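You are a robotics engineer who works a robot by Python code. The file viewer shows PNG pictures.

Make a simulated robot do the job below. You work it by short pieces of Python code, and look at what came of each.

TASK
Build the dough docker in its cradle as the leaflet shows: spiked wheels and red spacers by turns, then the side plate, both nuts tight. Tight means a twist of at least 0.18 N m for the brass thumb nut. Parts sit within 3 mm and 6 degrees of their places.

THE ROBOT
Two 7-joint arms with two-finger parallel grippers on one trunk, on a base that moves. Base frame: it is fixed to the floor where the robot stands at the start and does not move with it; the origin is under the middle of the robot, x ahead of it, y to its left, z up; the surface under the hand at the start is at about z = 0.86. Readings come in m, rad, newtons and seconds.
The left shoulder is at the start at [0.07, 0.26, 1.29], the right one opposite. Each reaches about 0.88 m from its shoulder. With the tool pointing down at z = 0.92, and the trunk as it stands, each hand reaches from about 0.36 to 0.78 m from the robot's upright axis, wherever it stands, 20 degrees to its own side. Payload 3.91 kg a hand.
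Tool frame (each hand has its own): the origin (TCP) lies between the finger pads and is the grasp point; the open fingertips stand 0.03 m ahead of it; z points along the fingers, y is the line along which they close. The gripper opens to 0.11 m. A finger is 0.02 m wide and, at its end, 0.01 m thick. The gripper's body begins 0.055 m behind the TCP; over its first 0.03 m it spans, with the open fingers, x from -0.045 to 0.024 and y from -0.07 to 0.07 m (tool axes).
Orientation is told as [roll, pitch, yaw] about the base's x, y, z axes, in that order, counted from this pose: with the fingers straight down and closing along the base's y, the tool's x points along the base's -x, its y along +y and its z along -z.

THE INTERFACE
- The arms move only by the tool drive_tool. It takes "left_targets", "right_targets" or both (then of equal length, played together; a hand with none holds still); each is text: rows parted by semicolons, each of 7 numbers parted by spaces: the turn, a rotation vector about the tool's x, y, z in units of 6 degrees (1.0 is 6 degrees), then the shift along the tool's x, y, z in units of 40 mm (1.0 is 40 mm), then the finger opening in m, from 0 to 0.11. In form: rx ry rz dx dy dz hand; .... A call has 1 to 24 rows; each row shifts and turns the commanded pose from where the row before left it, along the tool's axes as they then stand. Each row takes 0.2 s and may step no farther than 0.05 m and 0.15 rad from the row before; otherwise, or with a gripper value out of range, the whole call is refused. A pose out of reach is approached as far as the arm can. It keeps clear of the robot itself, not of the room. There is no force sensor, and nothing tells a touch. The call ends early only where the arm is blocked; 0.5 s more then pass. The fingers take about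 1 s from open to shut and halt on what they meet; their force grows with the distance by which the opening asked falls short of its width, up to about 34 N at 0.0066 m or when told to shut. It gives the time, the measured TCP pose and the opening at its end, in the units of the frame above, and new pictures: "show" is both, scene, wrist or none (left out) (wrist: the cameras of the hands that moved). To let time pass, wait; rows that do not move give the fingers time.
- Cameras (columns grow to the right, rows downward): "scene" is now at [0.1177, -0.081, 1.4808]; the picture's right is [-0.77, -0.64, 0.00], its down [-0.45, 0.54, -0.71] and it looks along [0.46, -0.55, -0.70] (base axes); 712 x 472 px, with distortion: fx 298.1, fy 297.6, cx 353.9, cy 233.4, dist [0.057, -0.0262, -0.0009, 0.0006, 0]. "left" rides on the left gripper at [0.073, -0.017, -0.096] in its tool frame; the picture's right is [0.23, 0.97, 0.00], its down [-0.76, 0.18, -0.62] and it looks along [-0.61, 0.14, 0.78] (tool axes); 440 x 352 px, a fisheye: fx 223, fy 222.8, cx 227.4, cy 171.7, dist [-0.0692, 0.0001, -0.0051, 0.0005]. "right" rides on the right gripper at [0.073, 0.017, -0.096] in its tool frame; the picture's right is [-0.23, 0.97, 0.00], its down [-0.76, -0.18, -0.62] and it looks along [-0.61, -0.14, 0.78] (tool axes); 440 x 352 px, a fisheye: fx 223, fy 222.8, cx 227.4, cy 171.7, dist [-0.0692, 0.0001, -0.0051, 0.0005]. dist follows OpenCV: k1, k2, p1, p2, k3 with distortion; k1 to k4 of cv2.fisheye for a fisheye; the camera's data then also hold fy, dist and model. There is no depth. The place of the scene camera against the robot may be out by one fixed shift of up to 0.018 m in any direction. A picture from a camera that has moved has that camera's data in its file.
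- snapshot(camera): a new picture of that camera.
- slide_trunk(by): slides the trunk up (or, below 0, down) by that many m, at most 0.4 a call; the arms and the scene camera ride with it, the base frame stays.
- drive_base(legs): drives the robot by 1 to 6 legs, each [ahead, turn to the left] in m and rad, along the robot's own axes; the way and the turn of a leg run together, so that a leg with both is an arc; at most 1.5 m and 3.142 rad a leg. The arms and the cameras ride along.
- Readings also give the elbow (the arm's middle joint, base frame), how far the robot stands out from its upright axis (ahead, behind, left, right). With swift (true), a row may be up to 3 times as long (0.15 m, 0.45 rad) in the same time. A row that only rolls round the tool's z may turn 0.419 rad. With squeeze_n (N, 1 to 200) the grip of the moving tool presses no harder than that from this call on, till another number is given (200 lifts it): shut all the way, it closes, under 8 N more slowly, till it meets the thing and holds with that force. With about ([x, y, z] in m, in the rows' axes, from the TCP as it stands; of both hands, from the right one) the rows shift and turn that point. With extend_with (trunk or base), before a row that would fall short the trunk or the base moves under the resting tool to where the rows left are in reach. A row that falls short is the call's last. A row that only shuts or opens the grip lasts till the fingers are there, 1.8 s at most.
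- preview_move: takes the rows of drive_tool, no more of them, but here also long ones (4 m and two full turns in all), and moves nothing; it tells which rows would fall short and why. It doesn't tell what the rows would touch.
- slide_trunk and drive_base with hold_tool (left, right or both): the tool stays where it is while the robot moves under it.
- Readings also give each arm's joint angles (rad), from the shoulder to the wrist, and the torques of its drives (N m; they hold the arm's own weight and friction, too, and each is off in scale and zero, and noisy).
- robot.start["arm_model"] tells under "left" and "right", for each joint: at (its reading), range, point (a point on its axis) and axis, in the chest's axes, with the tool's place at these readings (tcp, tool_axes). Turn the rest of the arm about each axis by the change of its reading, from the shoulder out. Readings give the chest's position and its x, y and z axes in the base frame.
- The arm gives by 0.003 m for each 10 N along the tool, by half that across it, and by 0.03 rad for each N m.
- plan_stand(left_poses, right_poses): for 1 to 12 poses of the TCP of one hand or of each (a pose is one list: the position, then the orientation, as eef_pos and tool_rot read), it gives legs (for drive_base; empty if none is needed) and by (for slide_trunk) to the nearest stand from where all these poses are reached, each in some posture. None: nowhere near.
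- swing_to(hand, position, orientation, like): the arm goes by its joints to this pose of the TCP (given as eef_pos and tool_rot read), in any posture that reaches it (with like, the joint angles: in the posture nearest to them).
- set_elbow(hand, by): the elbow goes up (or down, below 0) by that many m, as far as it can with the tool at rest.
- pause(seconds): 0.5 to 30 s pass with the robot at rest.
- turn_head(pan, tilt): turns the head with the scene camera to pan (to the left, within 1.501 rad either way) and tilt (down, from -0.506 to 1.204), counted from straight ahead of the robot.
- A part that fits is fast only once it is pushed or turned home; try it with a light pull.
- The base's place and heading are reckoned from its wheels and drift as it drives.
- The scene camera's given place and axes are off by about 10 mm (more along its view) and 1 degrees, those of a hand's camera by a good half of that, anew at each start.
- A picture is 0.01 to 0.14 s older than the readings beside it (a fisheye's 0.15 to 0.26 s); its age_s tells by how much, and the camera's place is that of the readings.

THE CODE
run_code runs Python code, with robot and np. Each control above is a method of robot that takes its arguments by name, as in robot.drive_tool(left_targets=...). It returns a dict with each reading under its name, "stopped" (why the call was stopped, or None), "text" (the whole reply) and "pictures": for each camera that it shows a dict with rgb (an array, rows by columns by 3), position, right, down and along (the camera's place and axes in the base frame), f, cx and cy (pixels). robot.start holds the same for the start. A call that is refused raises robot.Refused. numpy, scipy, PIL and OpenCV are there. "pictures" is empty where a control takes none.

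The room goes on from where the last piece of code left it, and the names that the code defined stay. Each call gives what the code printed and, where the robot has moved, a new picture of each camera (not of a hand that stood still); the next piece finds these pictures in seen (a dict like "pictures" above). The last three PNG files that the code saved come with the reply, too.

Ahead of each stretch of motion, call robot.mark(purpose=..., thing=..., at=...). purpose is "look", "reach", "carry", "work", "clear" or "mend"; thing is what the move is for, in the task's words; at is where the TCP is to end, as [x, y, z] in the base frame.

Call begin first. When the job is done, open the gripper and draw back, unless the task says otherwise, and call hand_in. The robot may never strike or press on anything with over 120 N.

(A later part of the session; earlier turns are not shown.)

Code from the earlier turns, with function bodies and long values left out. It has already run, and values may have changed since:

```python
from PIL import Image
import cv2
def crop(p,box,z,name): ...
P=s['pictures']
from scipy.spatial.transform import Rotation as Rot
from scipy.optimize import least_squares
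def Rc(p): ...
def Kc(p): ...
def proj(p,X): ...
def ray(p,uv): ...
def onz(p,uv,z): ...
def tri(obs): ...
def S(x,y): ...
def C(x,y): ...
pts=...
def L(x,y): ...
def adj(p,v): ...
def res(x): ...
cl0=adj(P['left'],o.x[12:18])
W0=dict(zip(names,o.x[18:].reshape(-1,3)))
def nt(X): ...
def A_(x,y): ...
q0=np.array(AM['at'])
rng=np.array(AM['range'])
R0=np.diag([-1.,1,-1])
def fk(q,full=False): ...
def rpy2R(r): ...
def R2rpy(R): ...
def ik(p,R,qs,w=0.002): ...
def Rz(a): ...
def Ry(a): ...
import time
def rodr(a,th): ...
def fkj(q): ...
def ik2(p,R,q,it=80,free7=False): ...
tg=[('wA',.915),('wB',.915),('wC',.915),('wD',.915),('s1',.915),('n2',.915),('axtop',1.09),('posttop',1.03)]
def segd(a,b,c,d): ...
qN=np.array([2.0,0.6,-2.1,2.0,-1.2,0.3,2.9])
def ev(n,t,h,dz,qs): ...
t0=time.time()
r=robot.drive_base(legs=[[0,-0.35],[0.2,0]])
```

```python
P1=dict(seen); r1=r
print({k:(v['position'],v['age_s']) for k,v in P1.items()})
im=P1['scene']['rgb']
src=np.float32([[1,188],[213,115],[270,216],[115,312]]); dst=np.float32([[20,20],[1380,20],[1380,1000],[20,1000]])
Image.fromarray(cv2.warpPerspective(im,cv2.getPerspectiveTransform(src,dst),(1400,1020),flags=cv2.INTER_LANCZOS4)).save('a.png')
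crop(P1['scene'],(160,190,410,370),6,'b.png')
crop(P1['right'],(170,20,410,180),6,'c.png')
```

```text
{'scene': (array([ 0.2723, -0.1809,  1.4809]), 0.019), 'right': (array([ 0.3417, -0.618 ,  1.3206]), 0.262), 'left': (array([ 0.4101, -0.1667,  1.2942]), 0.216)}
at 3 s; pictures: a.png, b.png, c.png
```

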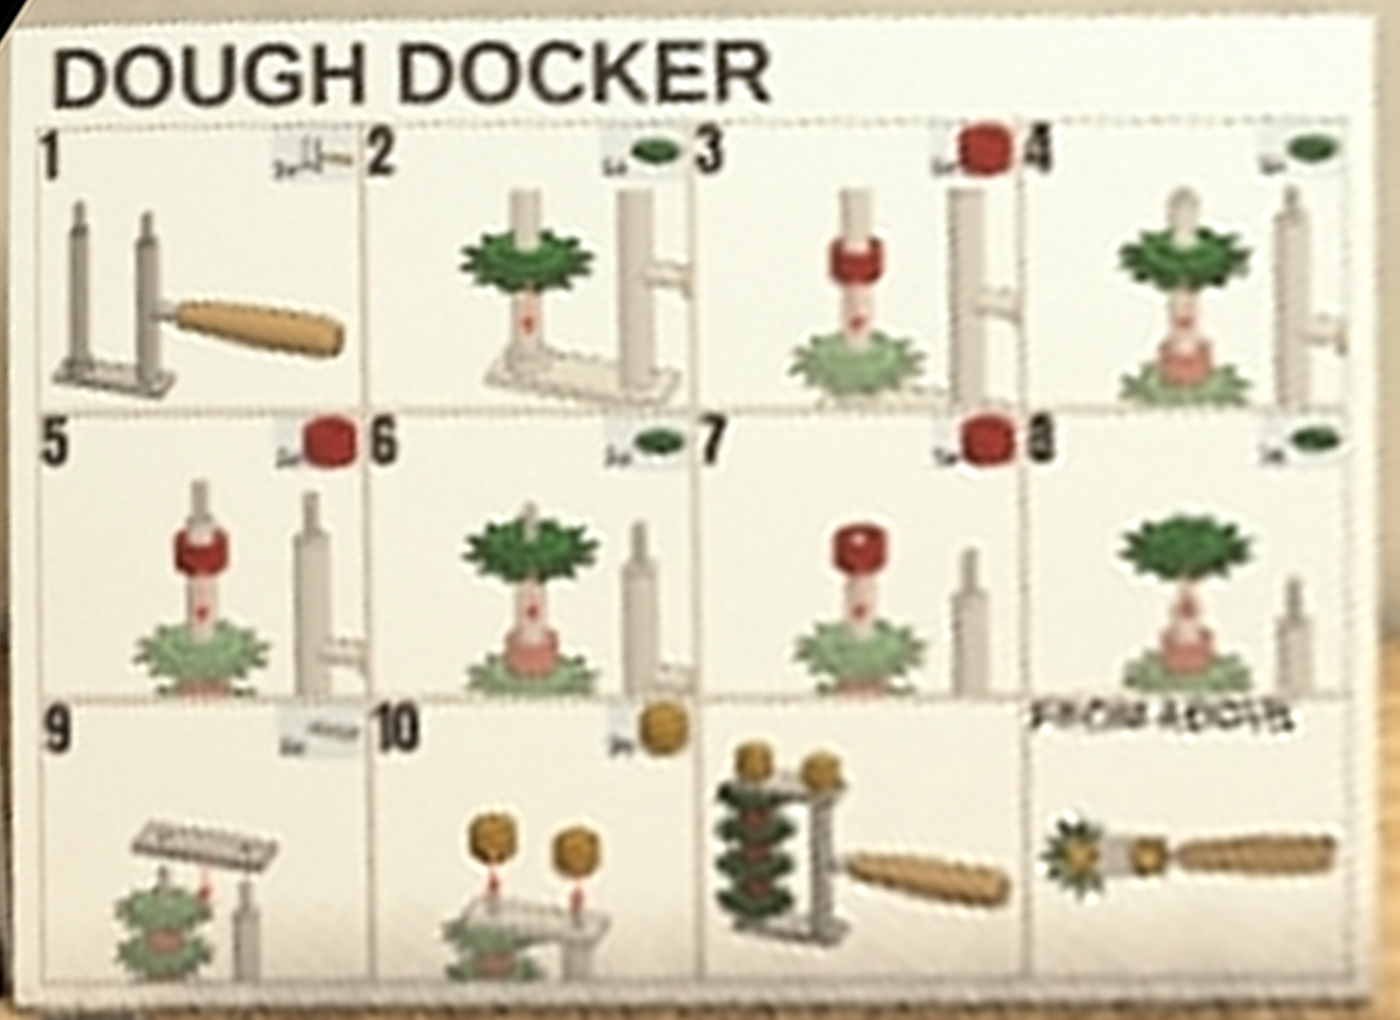

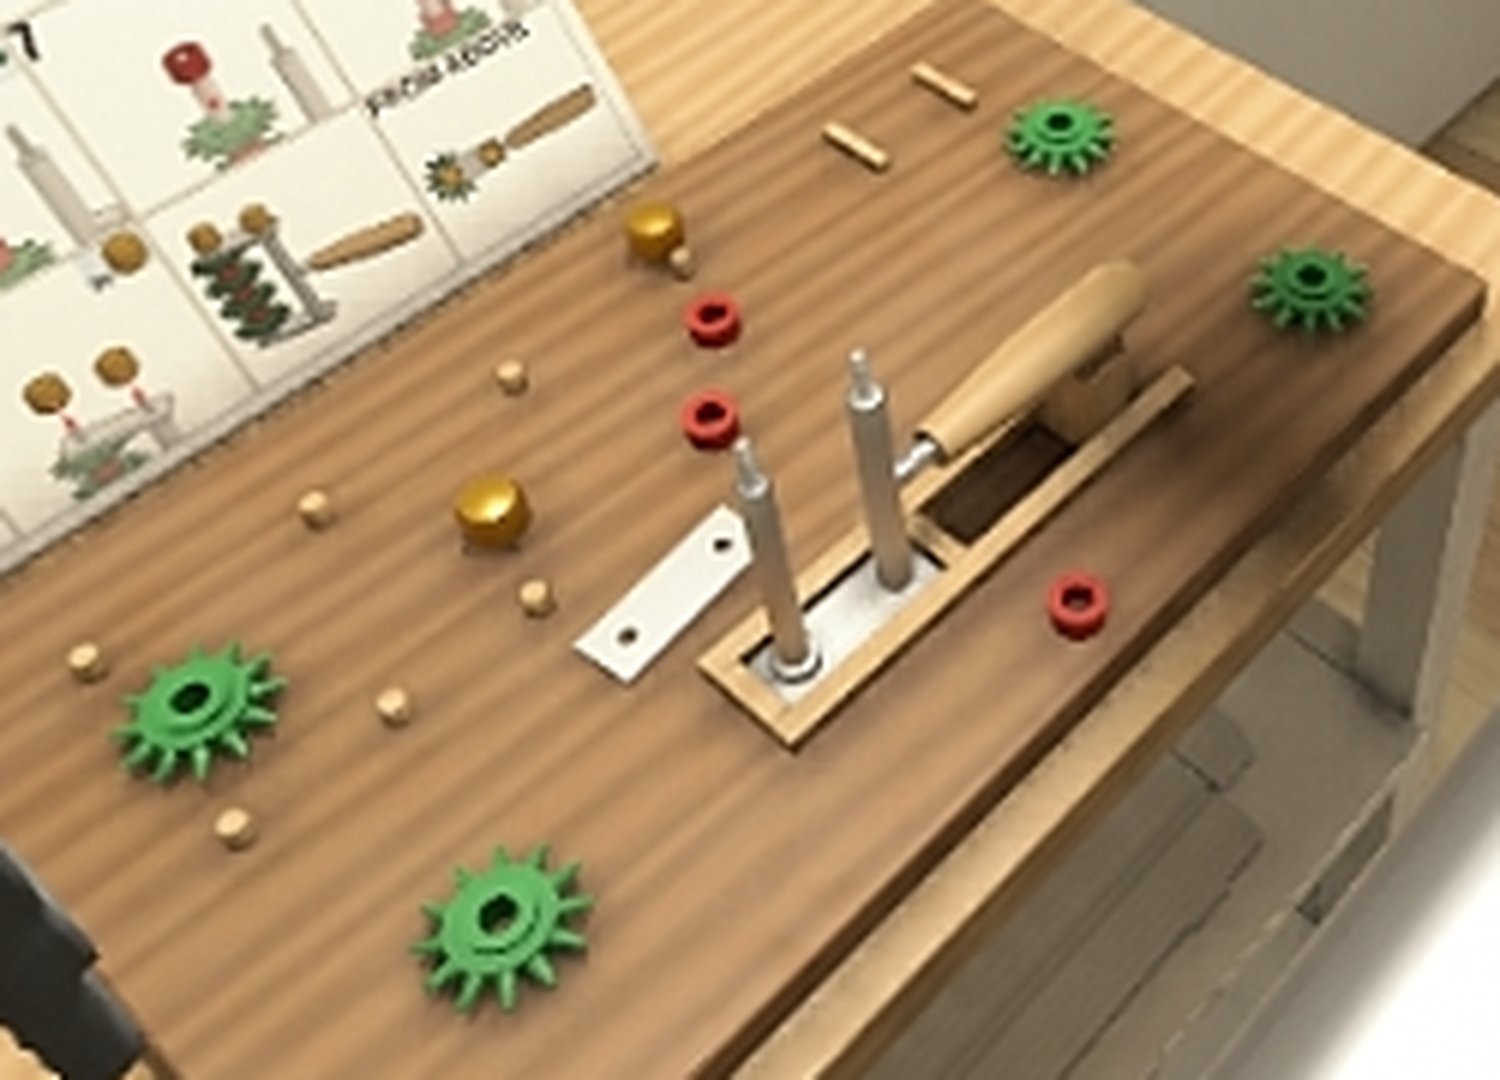

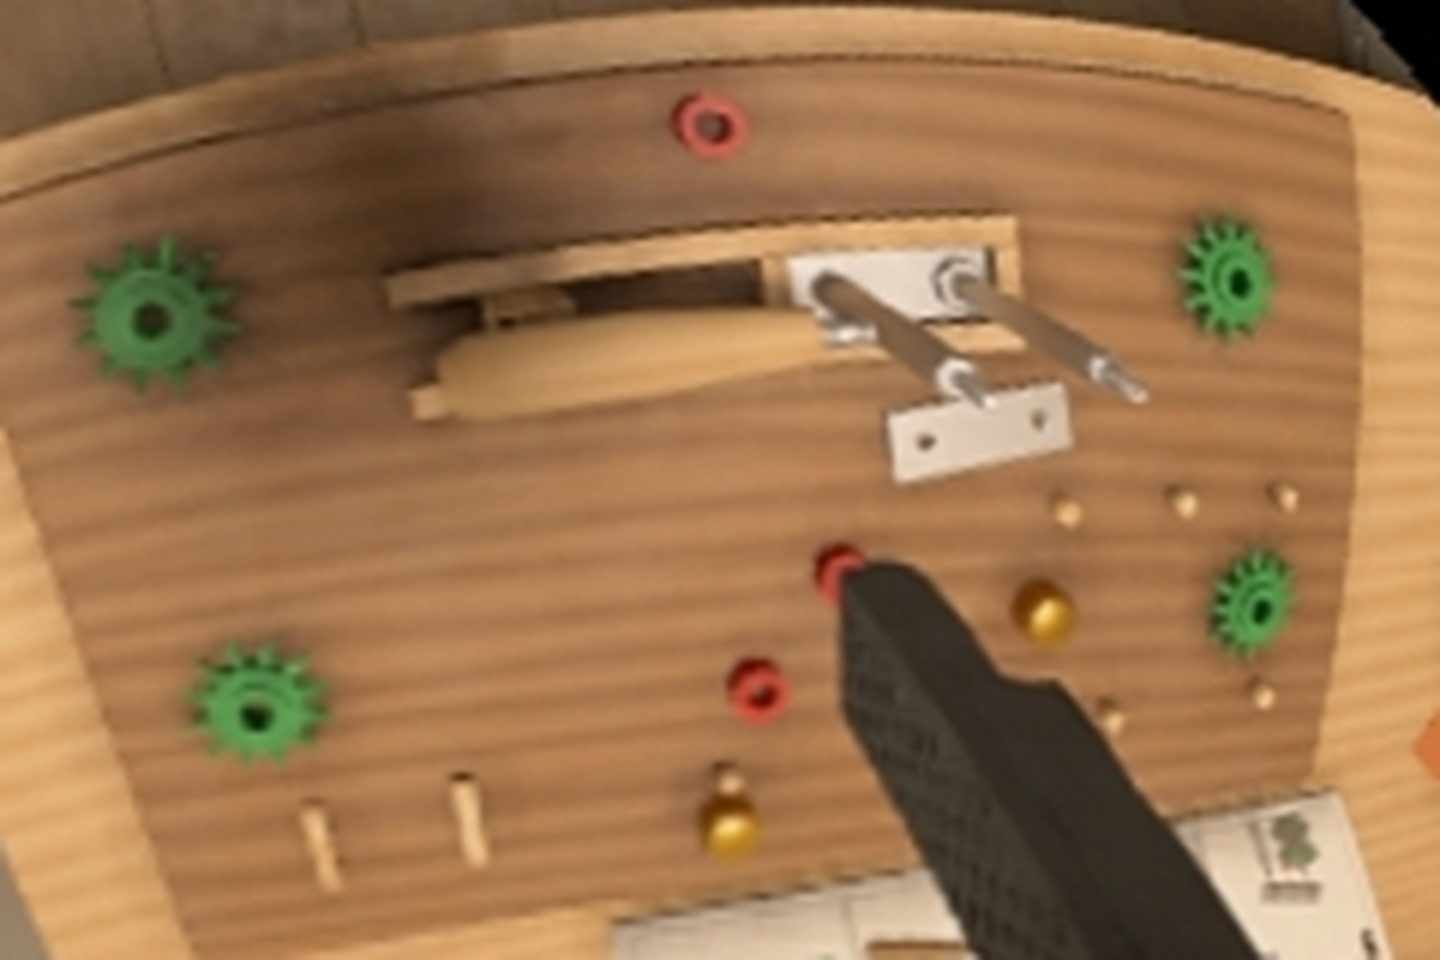

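```python
YB=np.radians(-20); RB=Rz(YB)   # board frame -> base frame
def ori(psi,tilt=0):
    # board-frame tool axes; psi 0: camera toward robot; tilt>0: camera comes over the fingertips
    return Rz(np.radians(psi))@R0@Ry(-np.radians(tilt))
print(ori(180,25), ori(180,25)@np.array([0.073,0.017,-0.096-0.025]))
CH=np.array(r1['chest position']); RCH=Rz(r1['robot x, y, heading'][2])
def toch(p,R): return RCH.T@(RB@np.array(p)-CH),RCH.T@RB@R
for p,R in [((0.62,-0.25,1.13),ori(180,25)),((0.63,-0.147,0.92),ori(180,25)),((0.63,-0.147,0.92),ori(150,25)),((0.64,-0.27,1.07),ori(135,25)),((0.64,-0.27,0.92),ori(135,25)),((0.64,-0.26,0.92),ori(90,25)),((0.64,-0.26,1.07),ori(90,25)),((0.575,-0.358,0.92),ori(180,25)),((0.71,-0.265,0.91),ori(180,-20)),((0.65,-0.3,1.06),ori(180,-20)),((0.858,-0.381,0.91),ori(90,0))]:
    q,e=ik2(*toch(p,R),np.r_[qN[:6],0],free7=True); js=fkj(q)[3]
    print(p,q.round(2),round(e,4),nt(RCH@js[3]+CH),nt(RCH@js[5]+CH))
```

```text
[[ 0.9063 -0.     -0.4226]
 [-0.     -1.      0.    ]
 [-0.4226  0.     -0.9063]] [ 0.1173 -0.017   0.0788]
(0.62, -0.25, 1.13) [ 2.14  0.54 -2.18  1.94 -1.25  0.77 -0.29] 0.0 [ 0.5686 -0.4243  1.458 ] [ 0.7004 -0.25    1.3022]
(0.63, -0.147, 0.92) [ 1.58  0.29 -2.06  1.65 -1.18  0.4  -0.23] 0.0 [ 0.6442 -0.3351  1.2788] [ 0.7104 -0.147   1.0922]
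(0.63, -0.147, 0.92) [ 1.5   0.47 -1.91  1.74 -1.11  0.3   0.23] 0.0 [ 0.6231 -0.3988  1.2538] [ 0.6996 -0.1872  1.0922]
(0.64, -0.27, 1.07) [ 1.9   0.83 -1.99  1.93 -1.19  0.56  0.35] 0.0 [ 0.5418 -0.513   1.367 ] [ 0.6968 -0.3268  1.2422]
(0.64, -0.27, 0.92) [ 1.48  0.8  -1.89  1.75 -1.13  0.3   0.18] 0.0 [ 0.5598 -0.5028  1.2546] [ 0.6968 -0.3268  1.0922]
(0.64, -0.26, 0.92) [ 1.27  0.99 -1.62  1.98 -1.   -0.01  0.93] 0.0 [ 0.5001 -0.5523  1.2178] [ 0.64   -0.3404  1.0922]
(0.64, -0.26, 1.07) [ 1.77  1.03 -1.75  2.16 -1.1   0.25  1.2 ] 0.0 [ 0.4952 -0.5621  1.3265] [ 0.64   -0.3404  1.2422]
(0.575, -0.358, 0.92) [ 1.62  0.82 -2.14  1.88 -1.28  0.25 -0.56] 0.0 [ 0.554  -0.5117  1.2853] [ 0.6554 -0.358   1.0922]
(0.71, -0.265, 0.91) [ 1.43  0.74 -1.85  1.97 -1.13 -0.57 -0.4 ] 0.0 [ 0.5718 -0.4851  1.2381] [ 0.6451 -0.265   1.0886]
(0.65, -0.3, 1.06) [ 1.99  0.85 -2.06  2.39 -1.23 -0.29 -0.07] 0.0 [ 0.5294 -0.5195  1.3849] [ 0.5851 -0.3     1.2386]
(0.858, -0.381, 0.91) [ 1.47  0.42 -1.97  0.67 -1.22  0.28  0.33] 0.0 [ 0.6282 -0.3822  1.2429] [ 0.858  -0.3811  1.1   ]
at 3 s; pictures: none, as the robot has not moved
```

```python
def ori(psi,tilt=0): return Rz(np.radians(psi))@R0@Ry(np.radians(tilt))
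print(ori(180,25)@np.array([0.073,0.017,-0.096-0.025]))
for p,R in [((0.62,-0.25,1.13),ori(180,25)),((0.63,-0.147,0.92),ori(180,25)),((0.63,-0.147,0.92),ori(150,25)),((0.64,-0.27,1.07),ori(135,25)),((0.64,-0.27,0.92),ori(135,25)),((0.64,-0.26,0.92),ori(90,25)),((0.64,-0.26,1.07),ori(90,25)),((0.575,-0.358,0.92),ori(180,25)),((0.71,-0.265,0.91),ori(180,-20)),((0.65,-0.3,1.06),ori(180,-20)),((0.858,-0.381,0.91),ori(90,0))]:
    q,e=ik2(*toch(p,R),np.r_[qN[:6],0],free7=True); js=fkj(q)[3]
    print(p,q.round(2),round(e,4),nt(RCH@js[3]+CH),nt(RCH@js[5]+CH))
```

```text
[ 0.015  -0.017   0.1405]
(0.62, -0.25, 1.13) [ 2.27  0.63 -2.11  2.51 -1.19 -0.21  0.31] 0.0333 [ 0.5317 -0.455   1.4834] [ 0.5608 -0.2476  1.309 ]
(0.63, -0.147, 0.92) [ 1.61  0.21 -2.2   2.24 -1.25 -0.74  0.48] 0.0 [ 0.6494 -0.3055  1.2853] [ 0.5498 -0.147   1.0922]
(0.63, -0.147, 0.92) [ 1.68 -0.   -2.29  2.15 -1.29 -0.49  1.13] 0.0 [ 0.6509 -0.2287  1.3105] [ 0.5605 -0.1069  1.0922]
(0.64, -0.27, 1.07) [ 2.11  0.37 -2.26  2.41 -1.28 -0.18  1.12] 0.0 [ 0.5936 -0.3686  1.4586] [ 0.5833 -0.2133  1.2422]
(0.64, -0.27, 0.92) [ 1.67  0.35 -2.31  2.19 -1.32 -0.54  1.09] 0.0 [ 0.6376 -0.3608  1.3045] [ 0.5833 -0.2133  1.0922]
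(0.64, -0.26, 0.92) [ 1.69  0.25 -2.3   1.96 -1.31 -0.1   1.67] 0.0 [ 0.6456 -0.3247  1.3137] [ 0.64   -0.1798  1.0922]
(0.64, -0.26, 1.07) [ 2.1   0.27 -2.28  2.15 -1.29  0.22  1.68] 0.0 [ 0.6045 -0.3313  1.458 ] [ 0.64   -0.1798  1.2422]
(0.575, -0.358, 0.92) [ 1.2   1.2  -1.72  2.41 -1.08 -0.85 -0.54] 0.0 [ 0.431  -0.5955  1.2235] [ 0.4948 -0.358   1.0922]
(0.71, -0.265, 0.91) [ 1.59  0.43 -2.13  1.38 -1.24  0.4  -0.64] 0.0 [ 0.629  -0.3879  1.2784] [ 0.7751 -0.265   1.0885]
(0.65, -0.3, 1.06) [ 1.99  0.63 -2.2   1.85 -1.28  0.54 -0.45] 0.0 [ 0.575  -0.4559  1.4036] [ 0.7151 -0.3     1.2385]
(0.858, -0.381, 0.91) [ 1.47  0.42 -1.97  0.67 -1.22  0.28  0.33] 0.0 [ 0.6282 -0.3822  1.2429] [ 0.858  -0.3811  1.1   ]
at 3 s; pictures: none, as the robot has not moved
```

```python
def toB(p):
    q=dict(p); q['position']=RB.T@p['position']
    for k in ('right','down','along'): q[k]=RB.T@p[k]
    return q
def pose(r): return RB.T@np.array(r['right_eef_pos']),RB.T@rpy2R(r['right_tool_rot'])
LOG=[]
def log(r,name,cmd=None):
    a=robot.snapshot(camera='right')['pictures']['right']; b=robot.snapshot(camera='scene')['pictures']['scene']
    p,R=pose(r); e=dict(name=name,r=r,p=p,R=R,cam=toB(a),scene=toB(b),cmd=cmd,q=np.array(r['right_joint angles'])); LOG.append(e)
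    print(len(LOG)-1,name,'t',r['time_s'],'stop',r['stopped'],'p',p,'grip',r['right_grip_width'],'q',e['q'],'tq',r['right_joint torques'])
    if cmd is not None: print('   err mm',((p-cmd[0])*1e3).round(1),'rot mrad',(Rot.from_matrix(R@cmd[1].T).as_rotvec()*1e3).round(1))
    return e
e=log(r1,'start1'); L1=toB(robot.snapshot(camera='left')['pictures']['left'])
p,R=np.array([0.655,-0.26,1.13]),ori(100,25)
q,err=ik2(*toch(p,R),np.r_[qN[:6],1.5]); print(q,err)
robot.mark(purpose="reach",thing="first spiked wheel",at=list(RB@p))
r=robot.swing_to(hand='right',position=list(RB@p),orientation=list(R2rpy(RB@R)),like=list(q))
print(r['text']); CMD=[p,R,0.11]
e=log(r,'over axle',(p,R))
```

```text
0 start1 t 3.4 stop None p [ 0.603  -0.4802  1.2253] grip 0.11 q [-0.25   2.264  0.295  1.983 -1.244  0.593  2.278] tq [10.83, 14.18, 5.75, -3.5, -0.05, -0.08, 0.07]
[ 2.2551  0.2827 -2.268   2.1623 -1.2918  0.2883  1.4617] 2.1259209106983513e-16
time_s: 9.1
left_eef_pos: [0.4869, -0.1762, 1.1998]
left_tool_rot: [-0.001, -0.001, -0.338]
left_grip_width: 0.1099
left_joint angles: [2.327, -0.002, -1.684, 2.175, -1.005, 0.545, -2.419]
left_joint torques: [13.28, 4.9, 5.72, -2.81, 0.07, -0.01, -0.06]
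left_elbow: [0.5933, 0.0351, 1.5495]
right_eef_pos: [0.5264, -0.4701, 1.1316]
right_tool_rot: [-0.004, 0.431, 1.394]
right_grip_width: 0.11
right_joint angles: [2.224, 0.309, -2.213, 2.166, -1.347, 0.279, 1.464]
right_joint torques: [17.67, -0.9, 4.37, -1.96, -0.96, -0.05, 0.06]
right_elbow: [0.4261, -0.5215, 1.5008]
trunk travel left (down, up): [-0.8, 0.14]
robot x, y, heading: [0.1911, -0.0661, -0.337]
stands out: [0.522, 0.284, 0.323, 0.427]
chest position: [0.1892, -0.0663, 1.2893]
chest axes: [[0.9432, -0.3321, -0.0002], [0.3321, 0.9432, 0.0002], [0.0002, -0.0002, 1.0]]
head pan, tilt: [-0.874, 0.778]
1 over axle t 9.1 stop None p [ 0.6554 -0.2617  1.1316] grip 0.11 q [ 2.224  0.309 -2.213  2.166 -1.347  0.279  1.464] tq [17.67, -0.9, 4.37, -1.96, -0.96, -0.05, 0.06]
   err mm [ 0.4 -1.7  1.6] rot mrad [ 5.9 -2.7 -0.6]
at 9 s; pictures: scene, right
```

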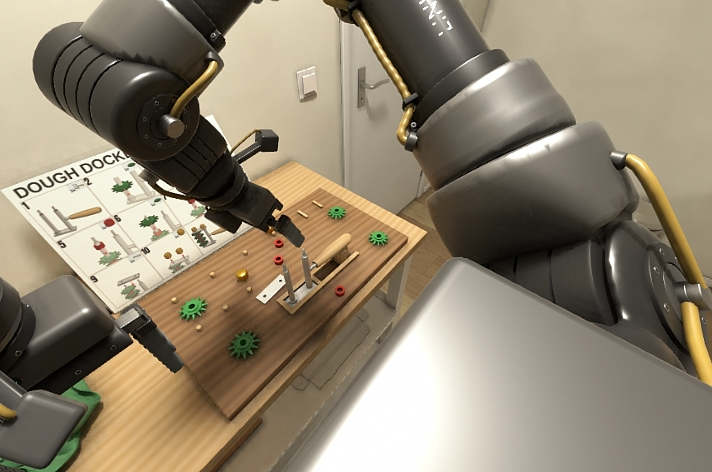

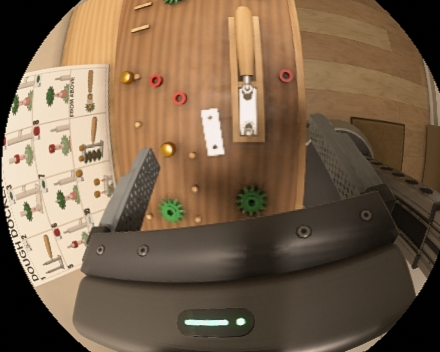

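```python
def zoom(p,box,z,name,marks=None,interp=cv2.INTER_CUBIC):
    x0,y0,x1,y1=box; im=cv2.resize(p['rgb'][y0:y1,x0:x1],None,fx=z,fy=z,interpolation=interp)
    if marks is not None:
        for m in marks:
            for u,v in np.atleast_2d(m): cv2.circle(im,(int(round((u-x0+.5)*z-.5)),int(round((v-y0+.5)*z-.5))),1,(0,0,255),-1)
    if name: Image.fromarray(im).save(name)
    return im
c=LOG[1]['cam']
zoom(c,(110,50,310,230),7,'a.png')
zoom(c,(190,65,280,165),12,'b.png')
zoom(c,(60,50,130,200),8,'c.png')
for e in LOG: print(e['R'].T@(e['cam']['position']-e['p']), (e['R'].T@Rc(e['cam'])).T.ravel())
```

```text
[ 0.0704  0.0171 -0.0953] [-0.2267  0.974  -0.0002 -0.7614 -0.1774 -0.6235 -0.6073 -0.1412  0.7818]
[ 0.0714  0.0155 -0.0955] [-0.2289  0.9734 -0.0013 -0.7616 -0.18   -0.6226 -0.6063 -0.1415  0.7825]
at 9 s; pictures: a.png, b.png, c.png
```

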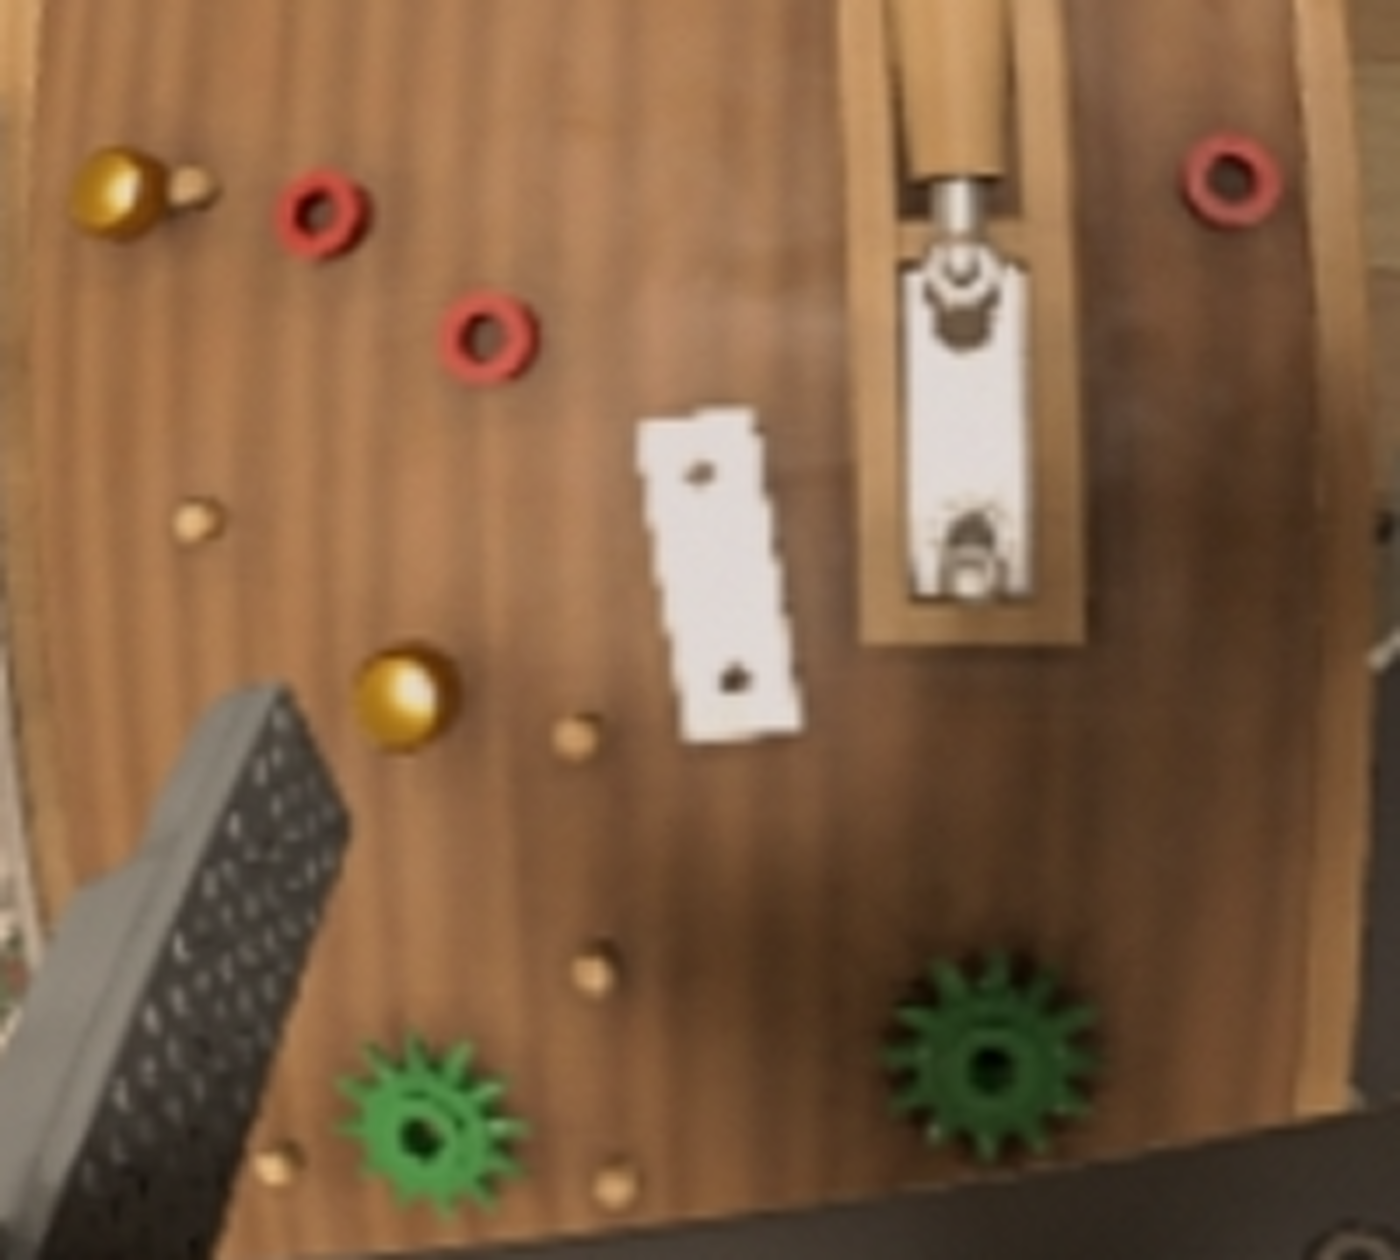

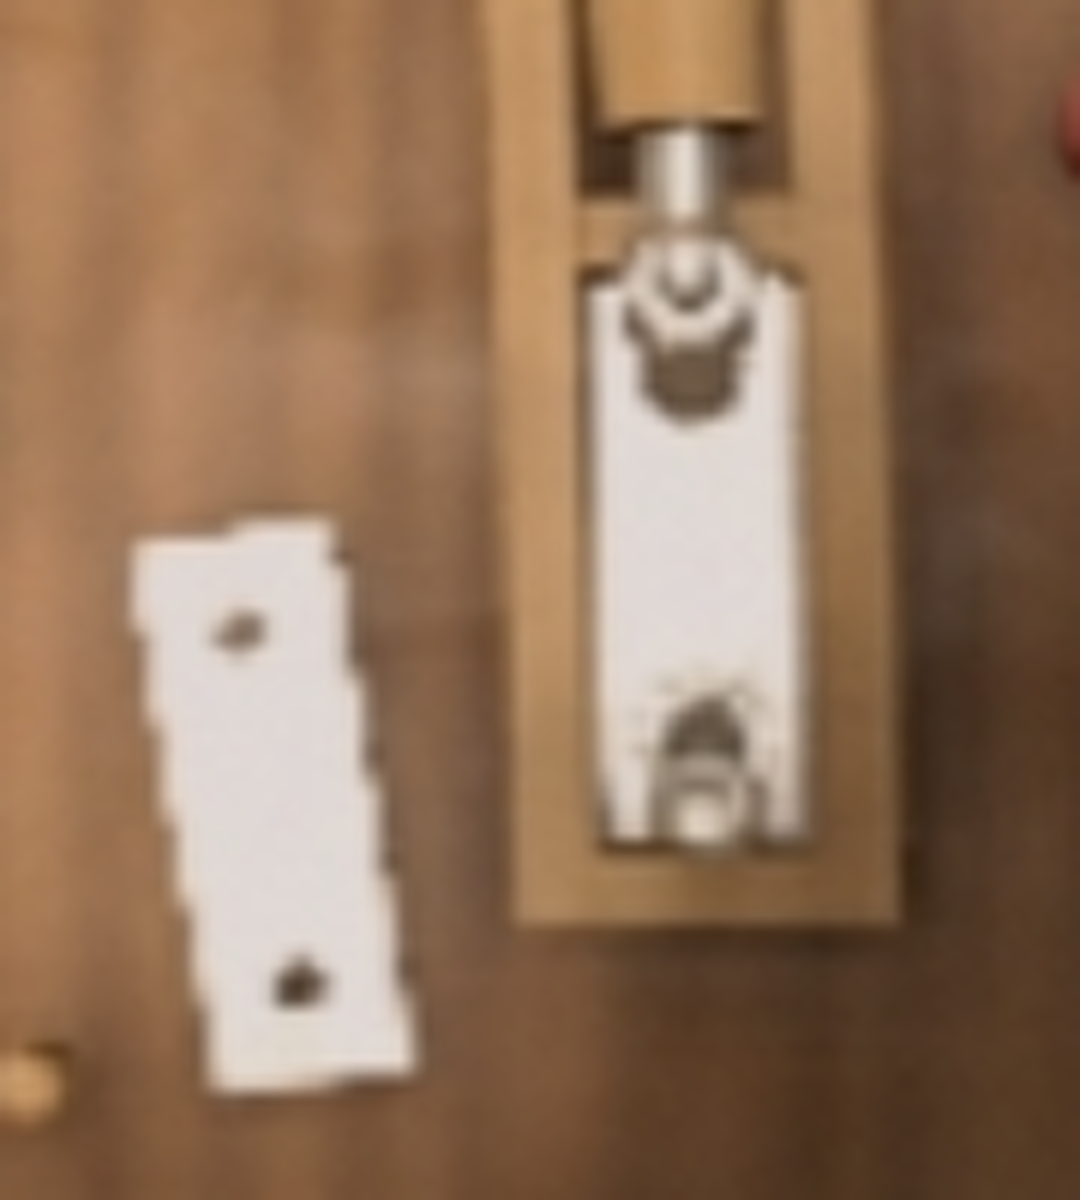

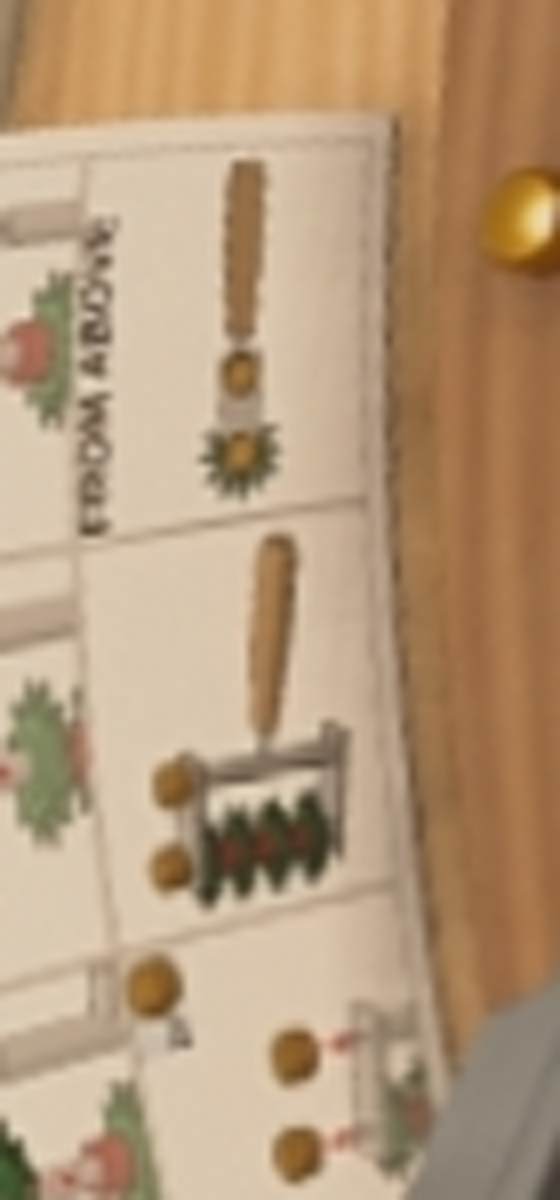

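```python
def U(box,z,d): return {k:np.array([box[0]+x/z-0.5,box[1]+y/z-0.5]) for k,(x,y) in d.items()}
OBS={}
OBS['S1']=U((160,190),6,dict(wA=(497,913),wB=(190,698),wC=(1311,275),wD=(1058,121),s1=(1077,595),s2=(713,311),s3=(710,410),axtop=(742,444),posttop=(857,355),h1=(627,636),h2=(722,544),pa=(537,594),pb=(393,703),pc=(233,825),pd=(86,659),pe=(315,505),pf=(511,373),pg=(680,259),k1=(698,663),k2=(793,745),n1=(492,511),n2=(655,233),c2=(1485,283)))
OBS[0]=U((170,20),6,dict(wA=(1240,283),wB=(1261,611),wC=(152,318),wD=(256,716),s1=(712,126),s2=(761,693),axtop=(1140,394),posttop=(990,403),h1=(1039,419),h2=(926,441),pa=(1069,514),pb=(1186,505),pc=(1289,498),pd=(1264,696),pe=(1112,719),pg=(728,780),k1=(1024,349),k2=(1017,214),n1=(1044,612),n2=(730,826),c1=(1350,115)))
OBS[1]=U((110,50),7,dict(wA=(991,1067),wB=(420,1140),s1=(1232,180),s2=(318,212),s3=(487,338),h1=(735,679),h2=(700,472),pa=(575,737),pb=(594,976),pc=(615,1186),pd=(274,1166),pf=(195,521),pg=(186,186),k1=(862,642),k2=(1085,642),n1=(406,697),n2=(118,193)))
OBS[1].update(U((190,65),12,dict(axtop=(700,815),posttop=(685,265))))
OBS['S0']={k:np.array(v[0]) for k,v in pts.items() if k not in('n1','n2','axbase','postbase')}
OBS['R0']={k:np.array(v[1]) for k,v in pts.items() if k not in('n1','n2','axbase','postbase')}
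OBS['R0'].update(U((80,50),5,dict(pa=(883,504),pb=(1003,517),pc=(1116,530),pd=(1057,680),pe=(899,666),pf=(730,651),k1=(872,366),k2=(890,257))))
OBS['S0'].update(U((215,150),5,dict(pa=(431,345),pb=(329,382),pc=(222,421),pd=(167,313),pe=(318,264),pf=(457,218),pg=(585,175),k1=(514,408),k2=(560,470))))
def mv(p,v):  # world-frame perturbation about the camera centre
    q=dict(p); R2=Rot.from_rotvec(v[3:6]).as_matrix()@Rc(p); q['position']=p['position']+v[:3]; q['right'],q['down'],q['along']=R2.T; return q
def odo(p,v):
    q=dict(p); R=Rz(v[2]); q['position']=R@p['position']+[v[0],v[1],0]; q['right'],q['down'],q['along']=(R@Rc(p)).T; return q
PS0,PR0=toB(P['scene']),toB(P['right'])
GR=[['wA','wB','wC','wD'],['s1','s2','s3'],['n1','n2'],['axtop','posttop'],['h1','h2'],['c1','c2'],['k1','k2'],['pa','pb','pc','pd','pe','pf','pg']]
M={k:nt(v) for k,v in W0.items()}
def BA(sp=0.0005,sr=0.001,verbose=True):
    global CAL,M,CAM
    hv=[k for k in OBS if isinstance(k,int)]
    nm=sorted({k for o in OBS.values() for k in o})
    for k in nm:
        if k not in M:
            v=[a for a in hv if k in OBS[a]][-1]; M[k]=onz(LOG[v]['cam'],OBS[v][k],0.89)[0]
    n0=15+6*len(hv)
    def cams(x):
        C={'S0':odo(adj(PS0,x[:6]),x[12:15]),'R0':odo(adj(PR0,x[6:12]),x[12:15]),'S1':adj(LOG[0]['scene'],x[:6])}
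        for j,v in enumerate(hv): C[v]=mv(adj(LOG[v]['cam'],x[6:12]),x[15+6*j:21+6*j])
        return C
    def res(x):
        C=cams(x);X=dict(zip(nm,x[n0:].reshape(-1,3)))
        r=[x[:3]/0.012,x[3:6]/0.012,x[6:9]/0.004,x[9:12]/0.007,x[12:15]/0.01,(x[15:n0].reshape(-1,6)/np.r_[[sp]*3,[sr]*3]).ravel()]
        for v,o in OBS.items():
            ks=list(o); r.append(((proj(C[v],[X[k] for k in ks])-np.array([o[k] for k in ks]))/(0.6 if v in('S0','R0') else 0.35)).ravel())
        for g in GR:
            z=np.array([X[k][2] for k in g if k in X]); r.append((z-z.mean())/0.0002)
        return np.concatenate(r)
    o=least_squares(res,np.r_[np.zeros(n0),np.concatenate([M[k] for k in nm])],loss='soft_l1',x_scale=0.001)
    CAL=o.x[:15]; M.update(zip(nm,o.x[n0:].reshape(-1,3))); CAM=cams(o.x)
    sd=np.sqrt(np.diag(np.linalg.inv(o.jac.T@o.jac)))
    if verbose:
        print('cost',o.cost,'scene',CAL[:6],'hand',CAL[6:12],'sd',sd[6:12],'odo',CAL[12:])
        print((o.x[15:n0].reshape(-1,6)*1e3).round(1))
        for k,s_ in zip(nm,sd[n0:].reshape(-1,3)): print(k,M[k],(s_*1e3).round(1))
        for v,ob in OBS.items():
            bad={k:(proj(CAM[v],M[k])[0]-ob[k]).round(1).tolist() for k in ob if np.abs(proj(CAM[v],M[k])[0]-ob[k]).max()>0.7}
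            print(v,bad)
BA()
```

```text
cost 23.312295020232682 scene [ 0.0071  0.0132  0.0079 -0.0157  0.0072 -0.003 ] hand [-0.0006  0.0003 -0.0012 -0.012   0.0036 -0.0022] sd [0.0024 0.0022 0.0038 0.0025 0.0036 0.0054] odo [-0.0039  0.0032  0.002 ]
[[ 0.2  1.1 -0.2  0.6 -0.2  0.3]
 [ 0.   0.   0.  -0.2  0.2  0.2]]
axtop [ 0.646  -0.2687  1.0151] [2.4 1.6 5.9]
c1 [ 0.5615 -0.0492  0.8784] [2.6 4.8 7.7]
c2 [ 0.5636 -0.6072  0.8784] [2.3 4.6 7.7]
h1 [ 0.7029 -0.2353  0.8858] [3.2 2.1 7.4]
h2 [ 0.7089 -0.2852  0.8858] [3.3 1.5 7.4]
k1 [ 0.672  -0.2436  0.8896] [2.8 1.9 7.3]
k2 [ 0.6197 -0.2435  0.8896] [2.1 1.8 7.3]
n1 [ 0.7841 -0.2348  0.8926] [4.5 2.3 7.4]
n2 [ 0.8626 -0.3753  0.8926] [5.6 2.  7.4]
pa [ 0.7421 -0.2232  0.8894] [3.8 2.3 7.3]
pb [ 0.7418 -0.1625  0.8894] [3.9 3.2 7.3]
pc [ 0.7414 -0.1021  0.8894] [4.  4.1 7.3]
pd [ 0.8424 -0.1025  0.8894] [5.5 4.2 7.3]
pe [ 0.8423 -0.1932  0.8894] [5.3 3.  7.3]
pf [ 0.8424 -0.2834  0.8894] [5.3 2.1 7.3]
pg [ 0.8428 -0.3738  0.8894] [5.3 1.9 7.3]
posttop [ 0.6461 -0.3183  1.0152] [2.4 1.1 5.9]
s1 [ 0.5829 -0.3536  0.8941] [1.5 1.1 7.3]
s2 [ 0.8017 -0.3592  0.8941] [4.6 1.6 7.3]
s3 [ 0.7579 -0.3215  0.8941] [4.  1.5 7.3]
wA [ 0.6427 -0.1403  0.8961] [2.6 3.3 7.2]
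wB [ 0.7924 -0.1174  0.8961] [4.7 3.9 7.2]
wC [ 0.6163 -0.5449  0.8961] [2.3 3.3 7.2]
wD [ 0.7724 -0.5489  0.8961] [4.4 3.4 7.2]
S1 {}
0 {}
1 {}
S0 {}
R0 {'wB': [0.2, 0.7], 'wD': [-0.1, 0.9], 'axtop': [-0.7, -0.3], 'c1': [0.4, 0.7], 'k1': [-0.8, -0.1]}
at 9 s; pictures: none, as the robot has not moved
```

```python
Tc=np.mean([e['R'].T@(e['cam']['position']-e['p']) for e in LOG],0); RcT=Rot.from_matrix([e['R'].T@Rc(e['cam']) for e in LOG]).mean().as_matrix()
def toolcam(cal=None):
    q=dict(LOG[-1]['cam']); q['position']=Tc; q['right'],q['down'],q['along']=RcT.T
    return adj(q,CAL[6:12] if cal is None else cal)
def line(a,b,n=20): return np.array(a)+(np.array(b)-np.array(a))*np.linspace(0,1,n)[:,None]
def fing(w):
    Ls=[]
    for sg in (1,-1):
        y=sg*w/2;y2=sg*(w/2+0.01)
        Ls+=[line((0.01,y,-0.05),(0.01,y,0.03)),line((-0.01,y,-0.05),(-0.01,y,0.03)),line((0.01,y,.03),(-0.01,y,0.03),8),line((0.01,y,.03),(0.01,y2,0.03),5),line((0.01,y2,.005),(0.01,y2,0.03),8)]
    return np.concatenate(Ls)
tc=toolcam(); print(tc['position'])
m=[proj(tc,fing(0.11))]
a=zoom(LOG[1]['cam'],(90,135,175,245),9,None,m); b=zoom(LOG[1]['cam'],(295,100,380,210),9,None,m)
Image.fromarray(np.hstack([a,b])).save('a.png')
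g=dict(LOG[0]['cam']); g['rgb']=(255*(g['rgb']/255.)**0.6).astype(np.uint8)
a=zoom(g,(90,135,175,245),9,None); b=zoom(g,(295,100,380,210),9,None)
Image.fromarray(np.hstack([a,b])).save('b.png')
```

```text
[ 0.0716  0.0158 -0.0965]
at 9 s; pictures: a.png, b.png
```

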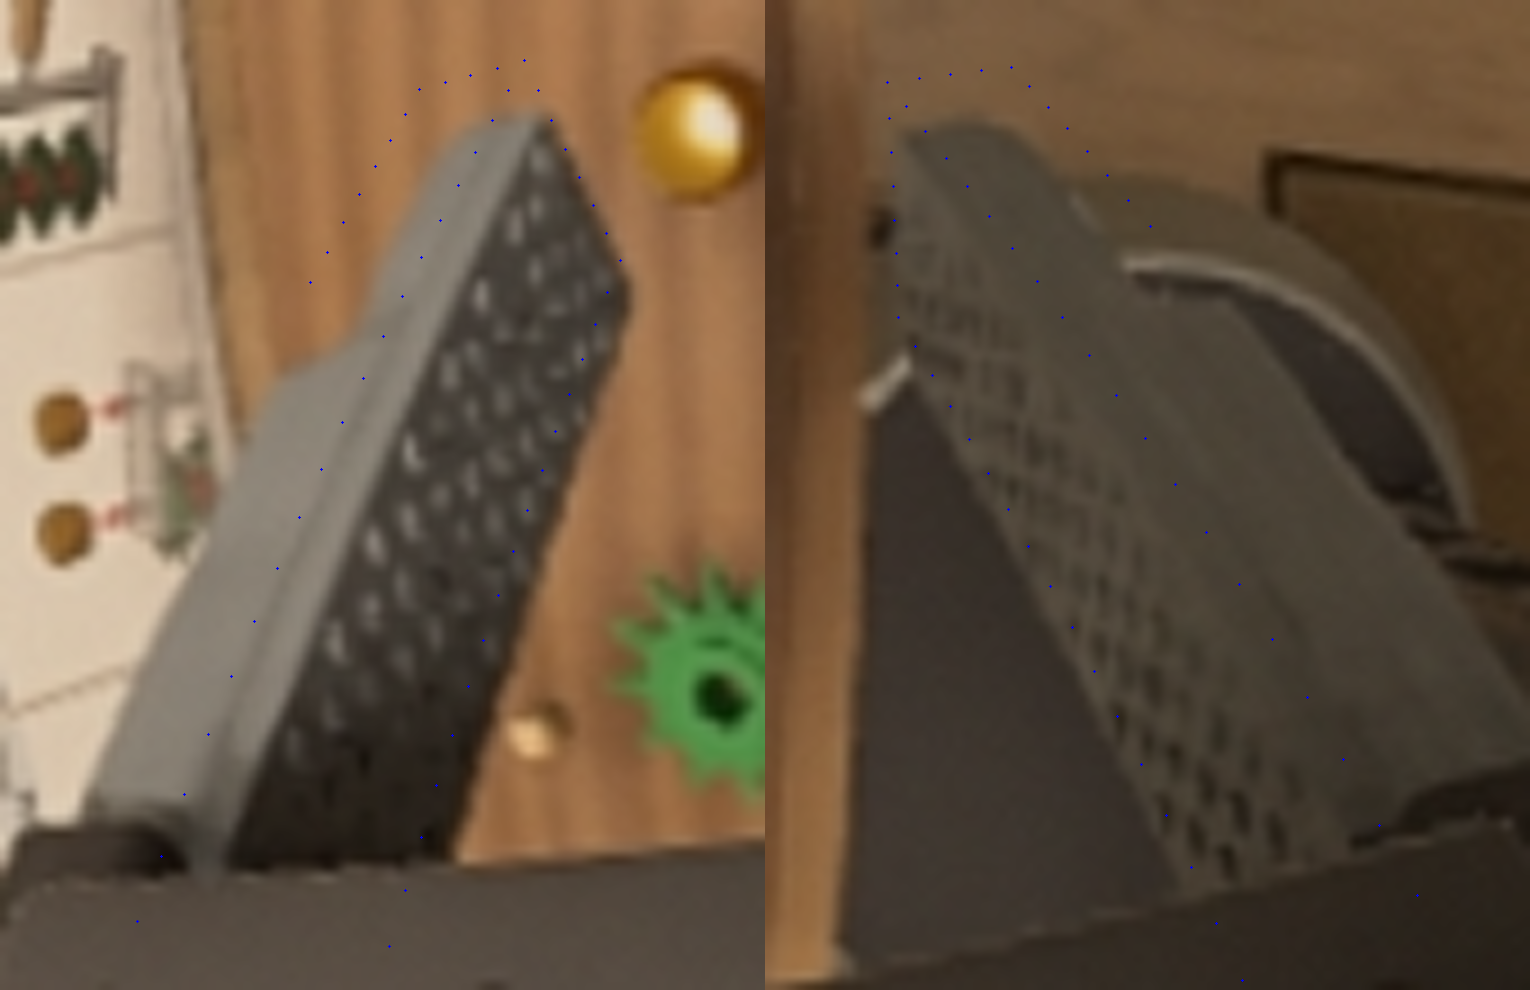

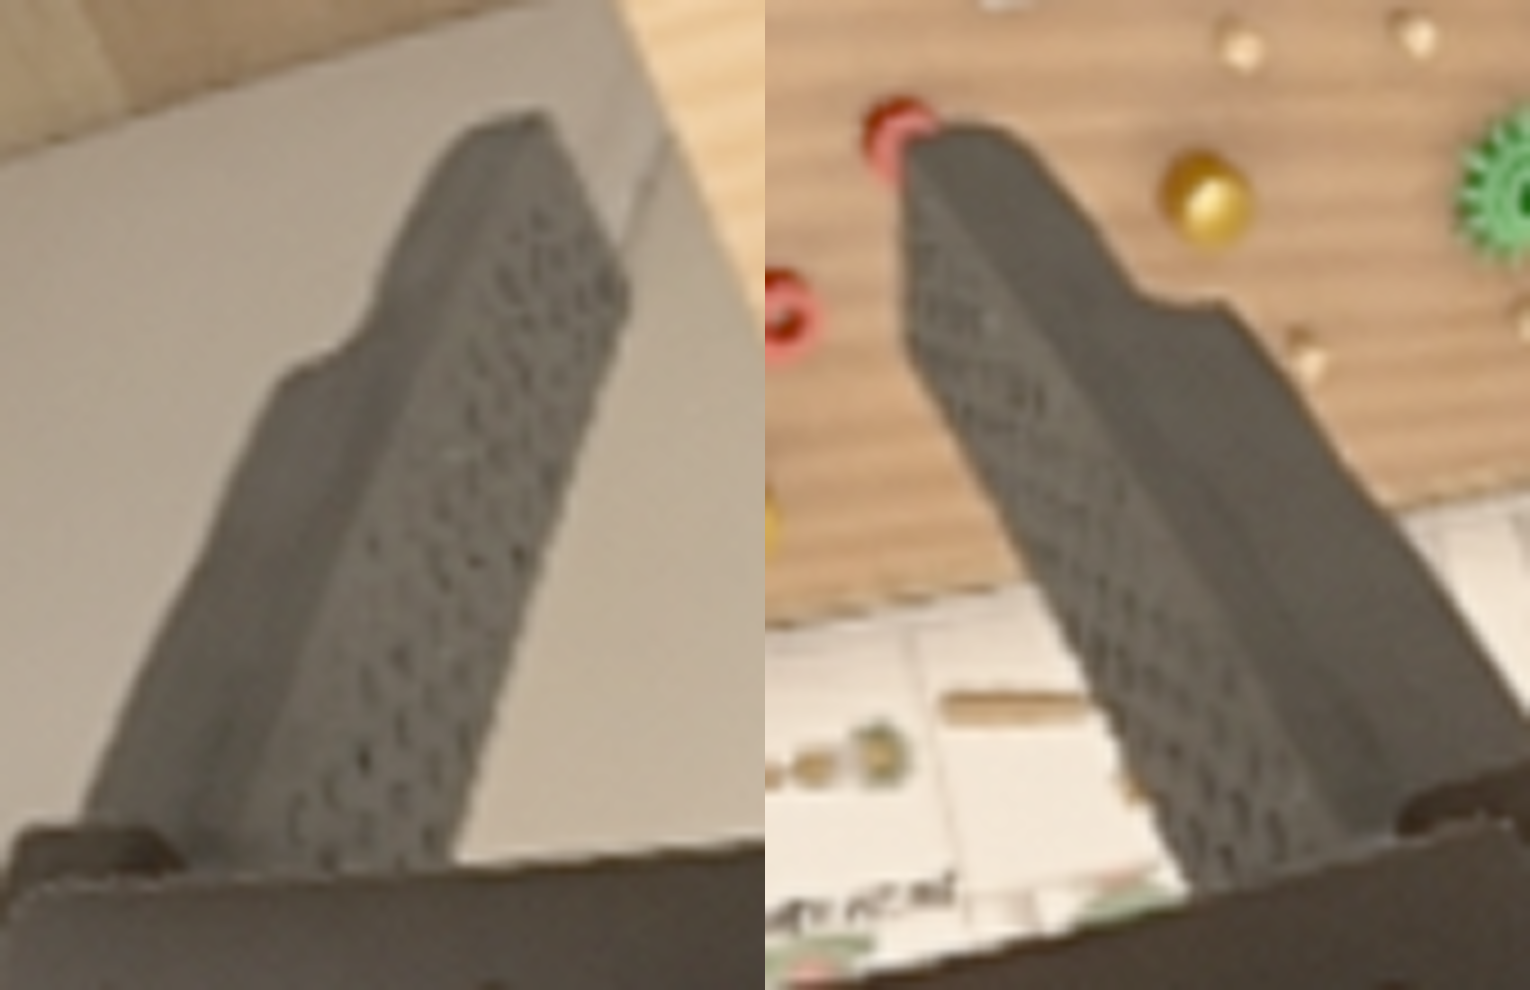

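```python
FO={**U((90,135),9,dict(lp=(543,111),lm=(632,296),lrp=(228,860),lrm=(455,860))),**U((295,100),9,dict(rp=(137,132),rm=(140,350),rrm=(425,890)))}
def ony(p,uv,y):
    r=ray(p,uv); t=(y-p['position'][1])/r[:,1]; return p['position']+r*t[:,None]
for cal in (np.zeros(6),CAL[6:12]):
    tc=toolcam(cal)
    for k,uv in FO.items(): print(k,ony(tc,uv,-0.055 if k[0]=='l' else 0.055)[0]*1e3)
def fres(cal,a,zt):
    tc=toolcam(cal)
    X=np.array([[a,-.055,zt],[-a,-.055,zt],[a,.055,zt],[-a,.055,zt]])
    r=[((proj(tc,X)-np.array([FO[k] for k in('lp','lm','rp','rm')]))/0.4).ravel()]
    e=[ony(tc,FO[k],y)[0][0] for k,y in(('lrp',-.055),('lrm',-.055),('rrm',.055))]
    r.append(np.array([e[0]+e[1],e[1]-e[2]])/0.0005)
    return np.concatenate(r)
o=least_squares(lambda x:np.r_[fres(x[:6],x[6],x[7]),x[:3]/0.004,(x[3:6]-CAL[9:12])/[0.003,0.004,0.005],(x[7]-0.03)/0.001],np.r_[CAL[6:12],0.01,0.03],x_scale=0.001)
print(o.x,o.fun.round(1),toolcam(o.x[:6])['position'])
```

```text
lp [  6.3795 -55.      32.0913]
lm [-12.3782 -55.      31.9657]
lrp [  5.2169 -55.     -40.0776]
lrm [-13.7838 -55.     -25.3228]
rp [ 8.6991 55.     27.6308]
rm [-10.5898  55.      29.4373]
rrm [-10.8285  55.     -27.7433]
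lp [  5.6423 -55.      29.3242]
lm [-13.0894 -55.      29.1056]
lrp [  5.2559 -55.     -42.3498]
lrm [-13.9005 -55.     -27.8369]
rp [ 7.3582 55.     27.1327]
rm [-12.0043  55.      28.4877]
rrm [-11.3868  55.     -29.342 ]
[-0.0021 -0.0029 -0.0022 -0.0125  0.0052  0.0025  0.0094  0.03  ] [ 0.  -0.   0.6 -0.1 -0.8  0.3  0.8  0.1 -0.5  0.  -0.5 -0.7 -0.6 -0.2  0.4  0.9 -0. ] [ 0.0749  0.015  -0.0953]
at 9 s; pictures: none, as the robot has not moved
```

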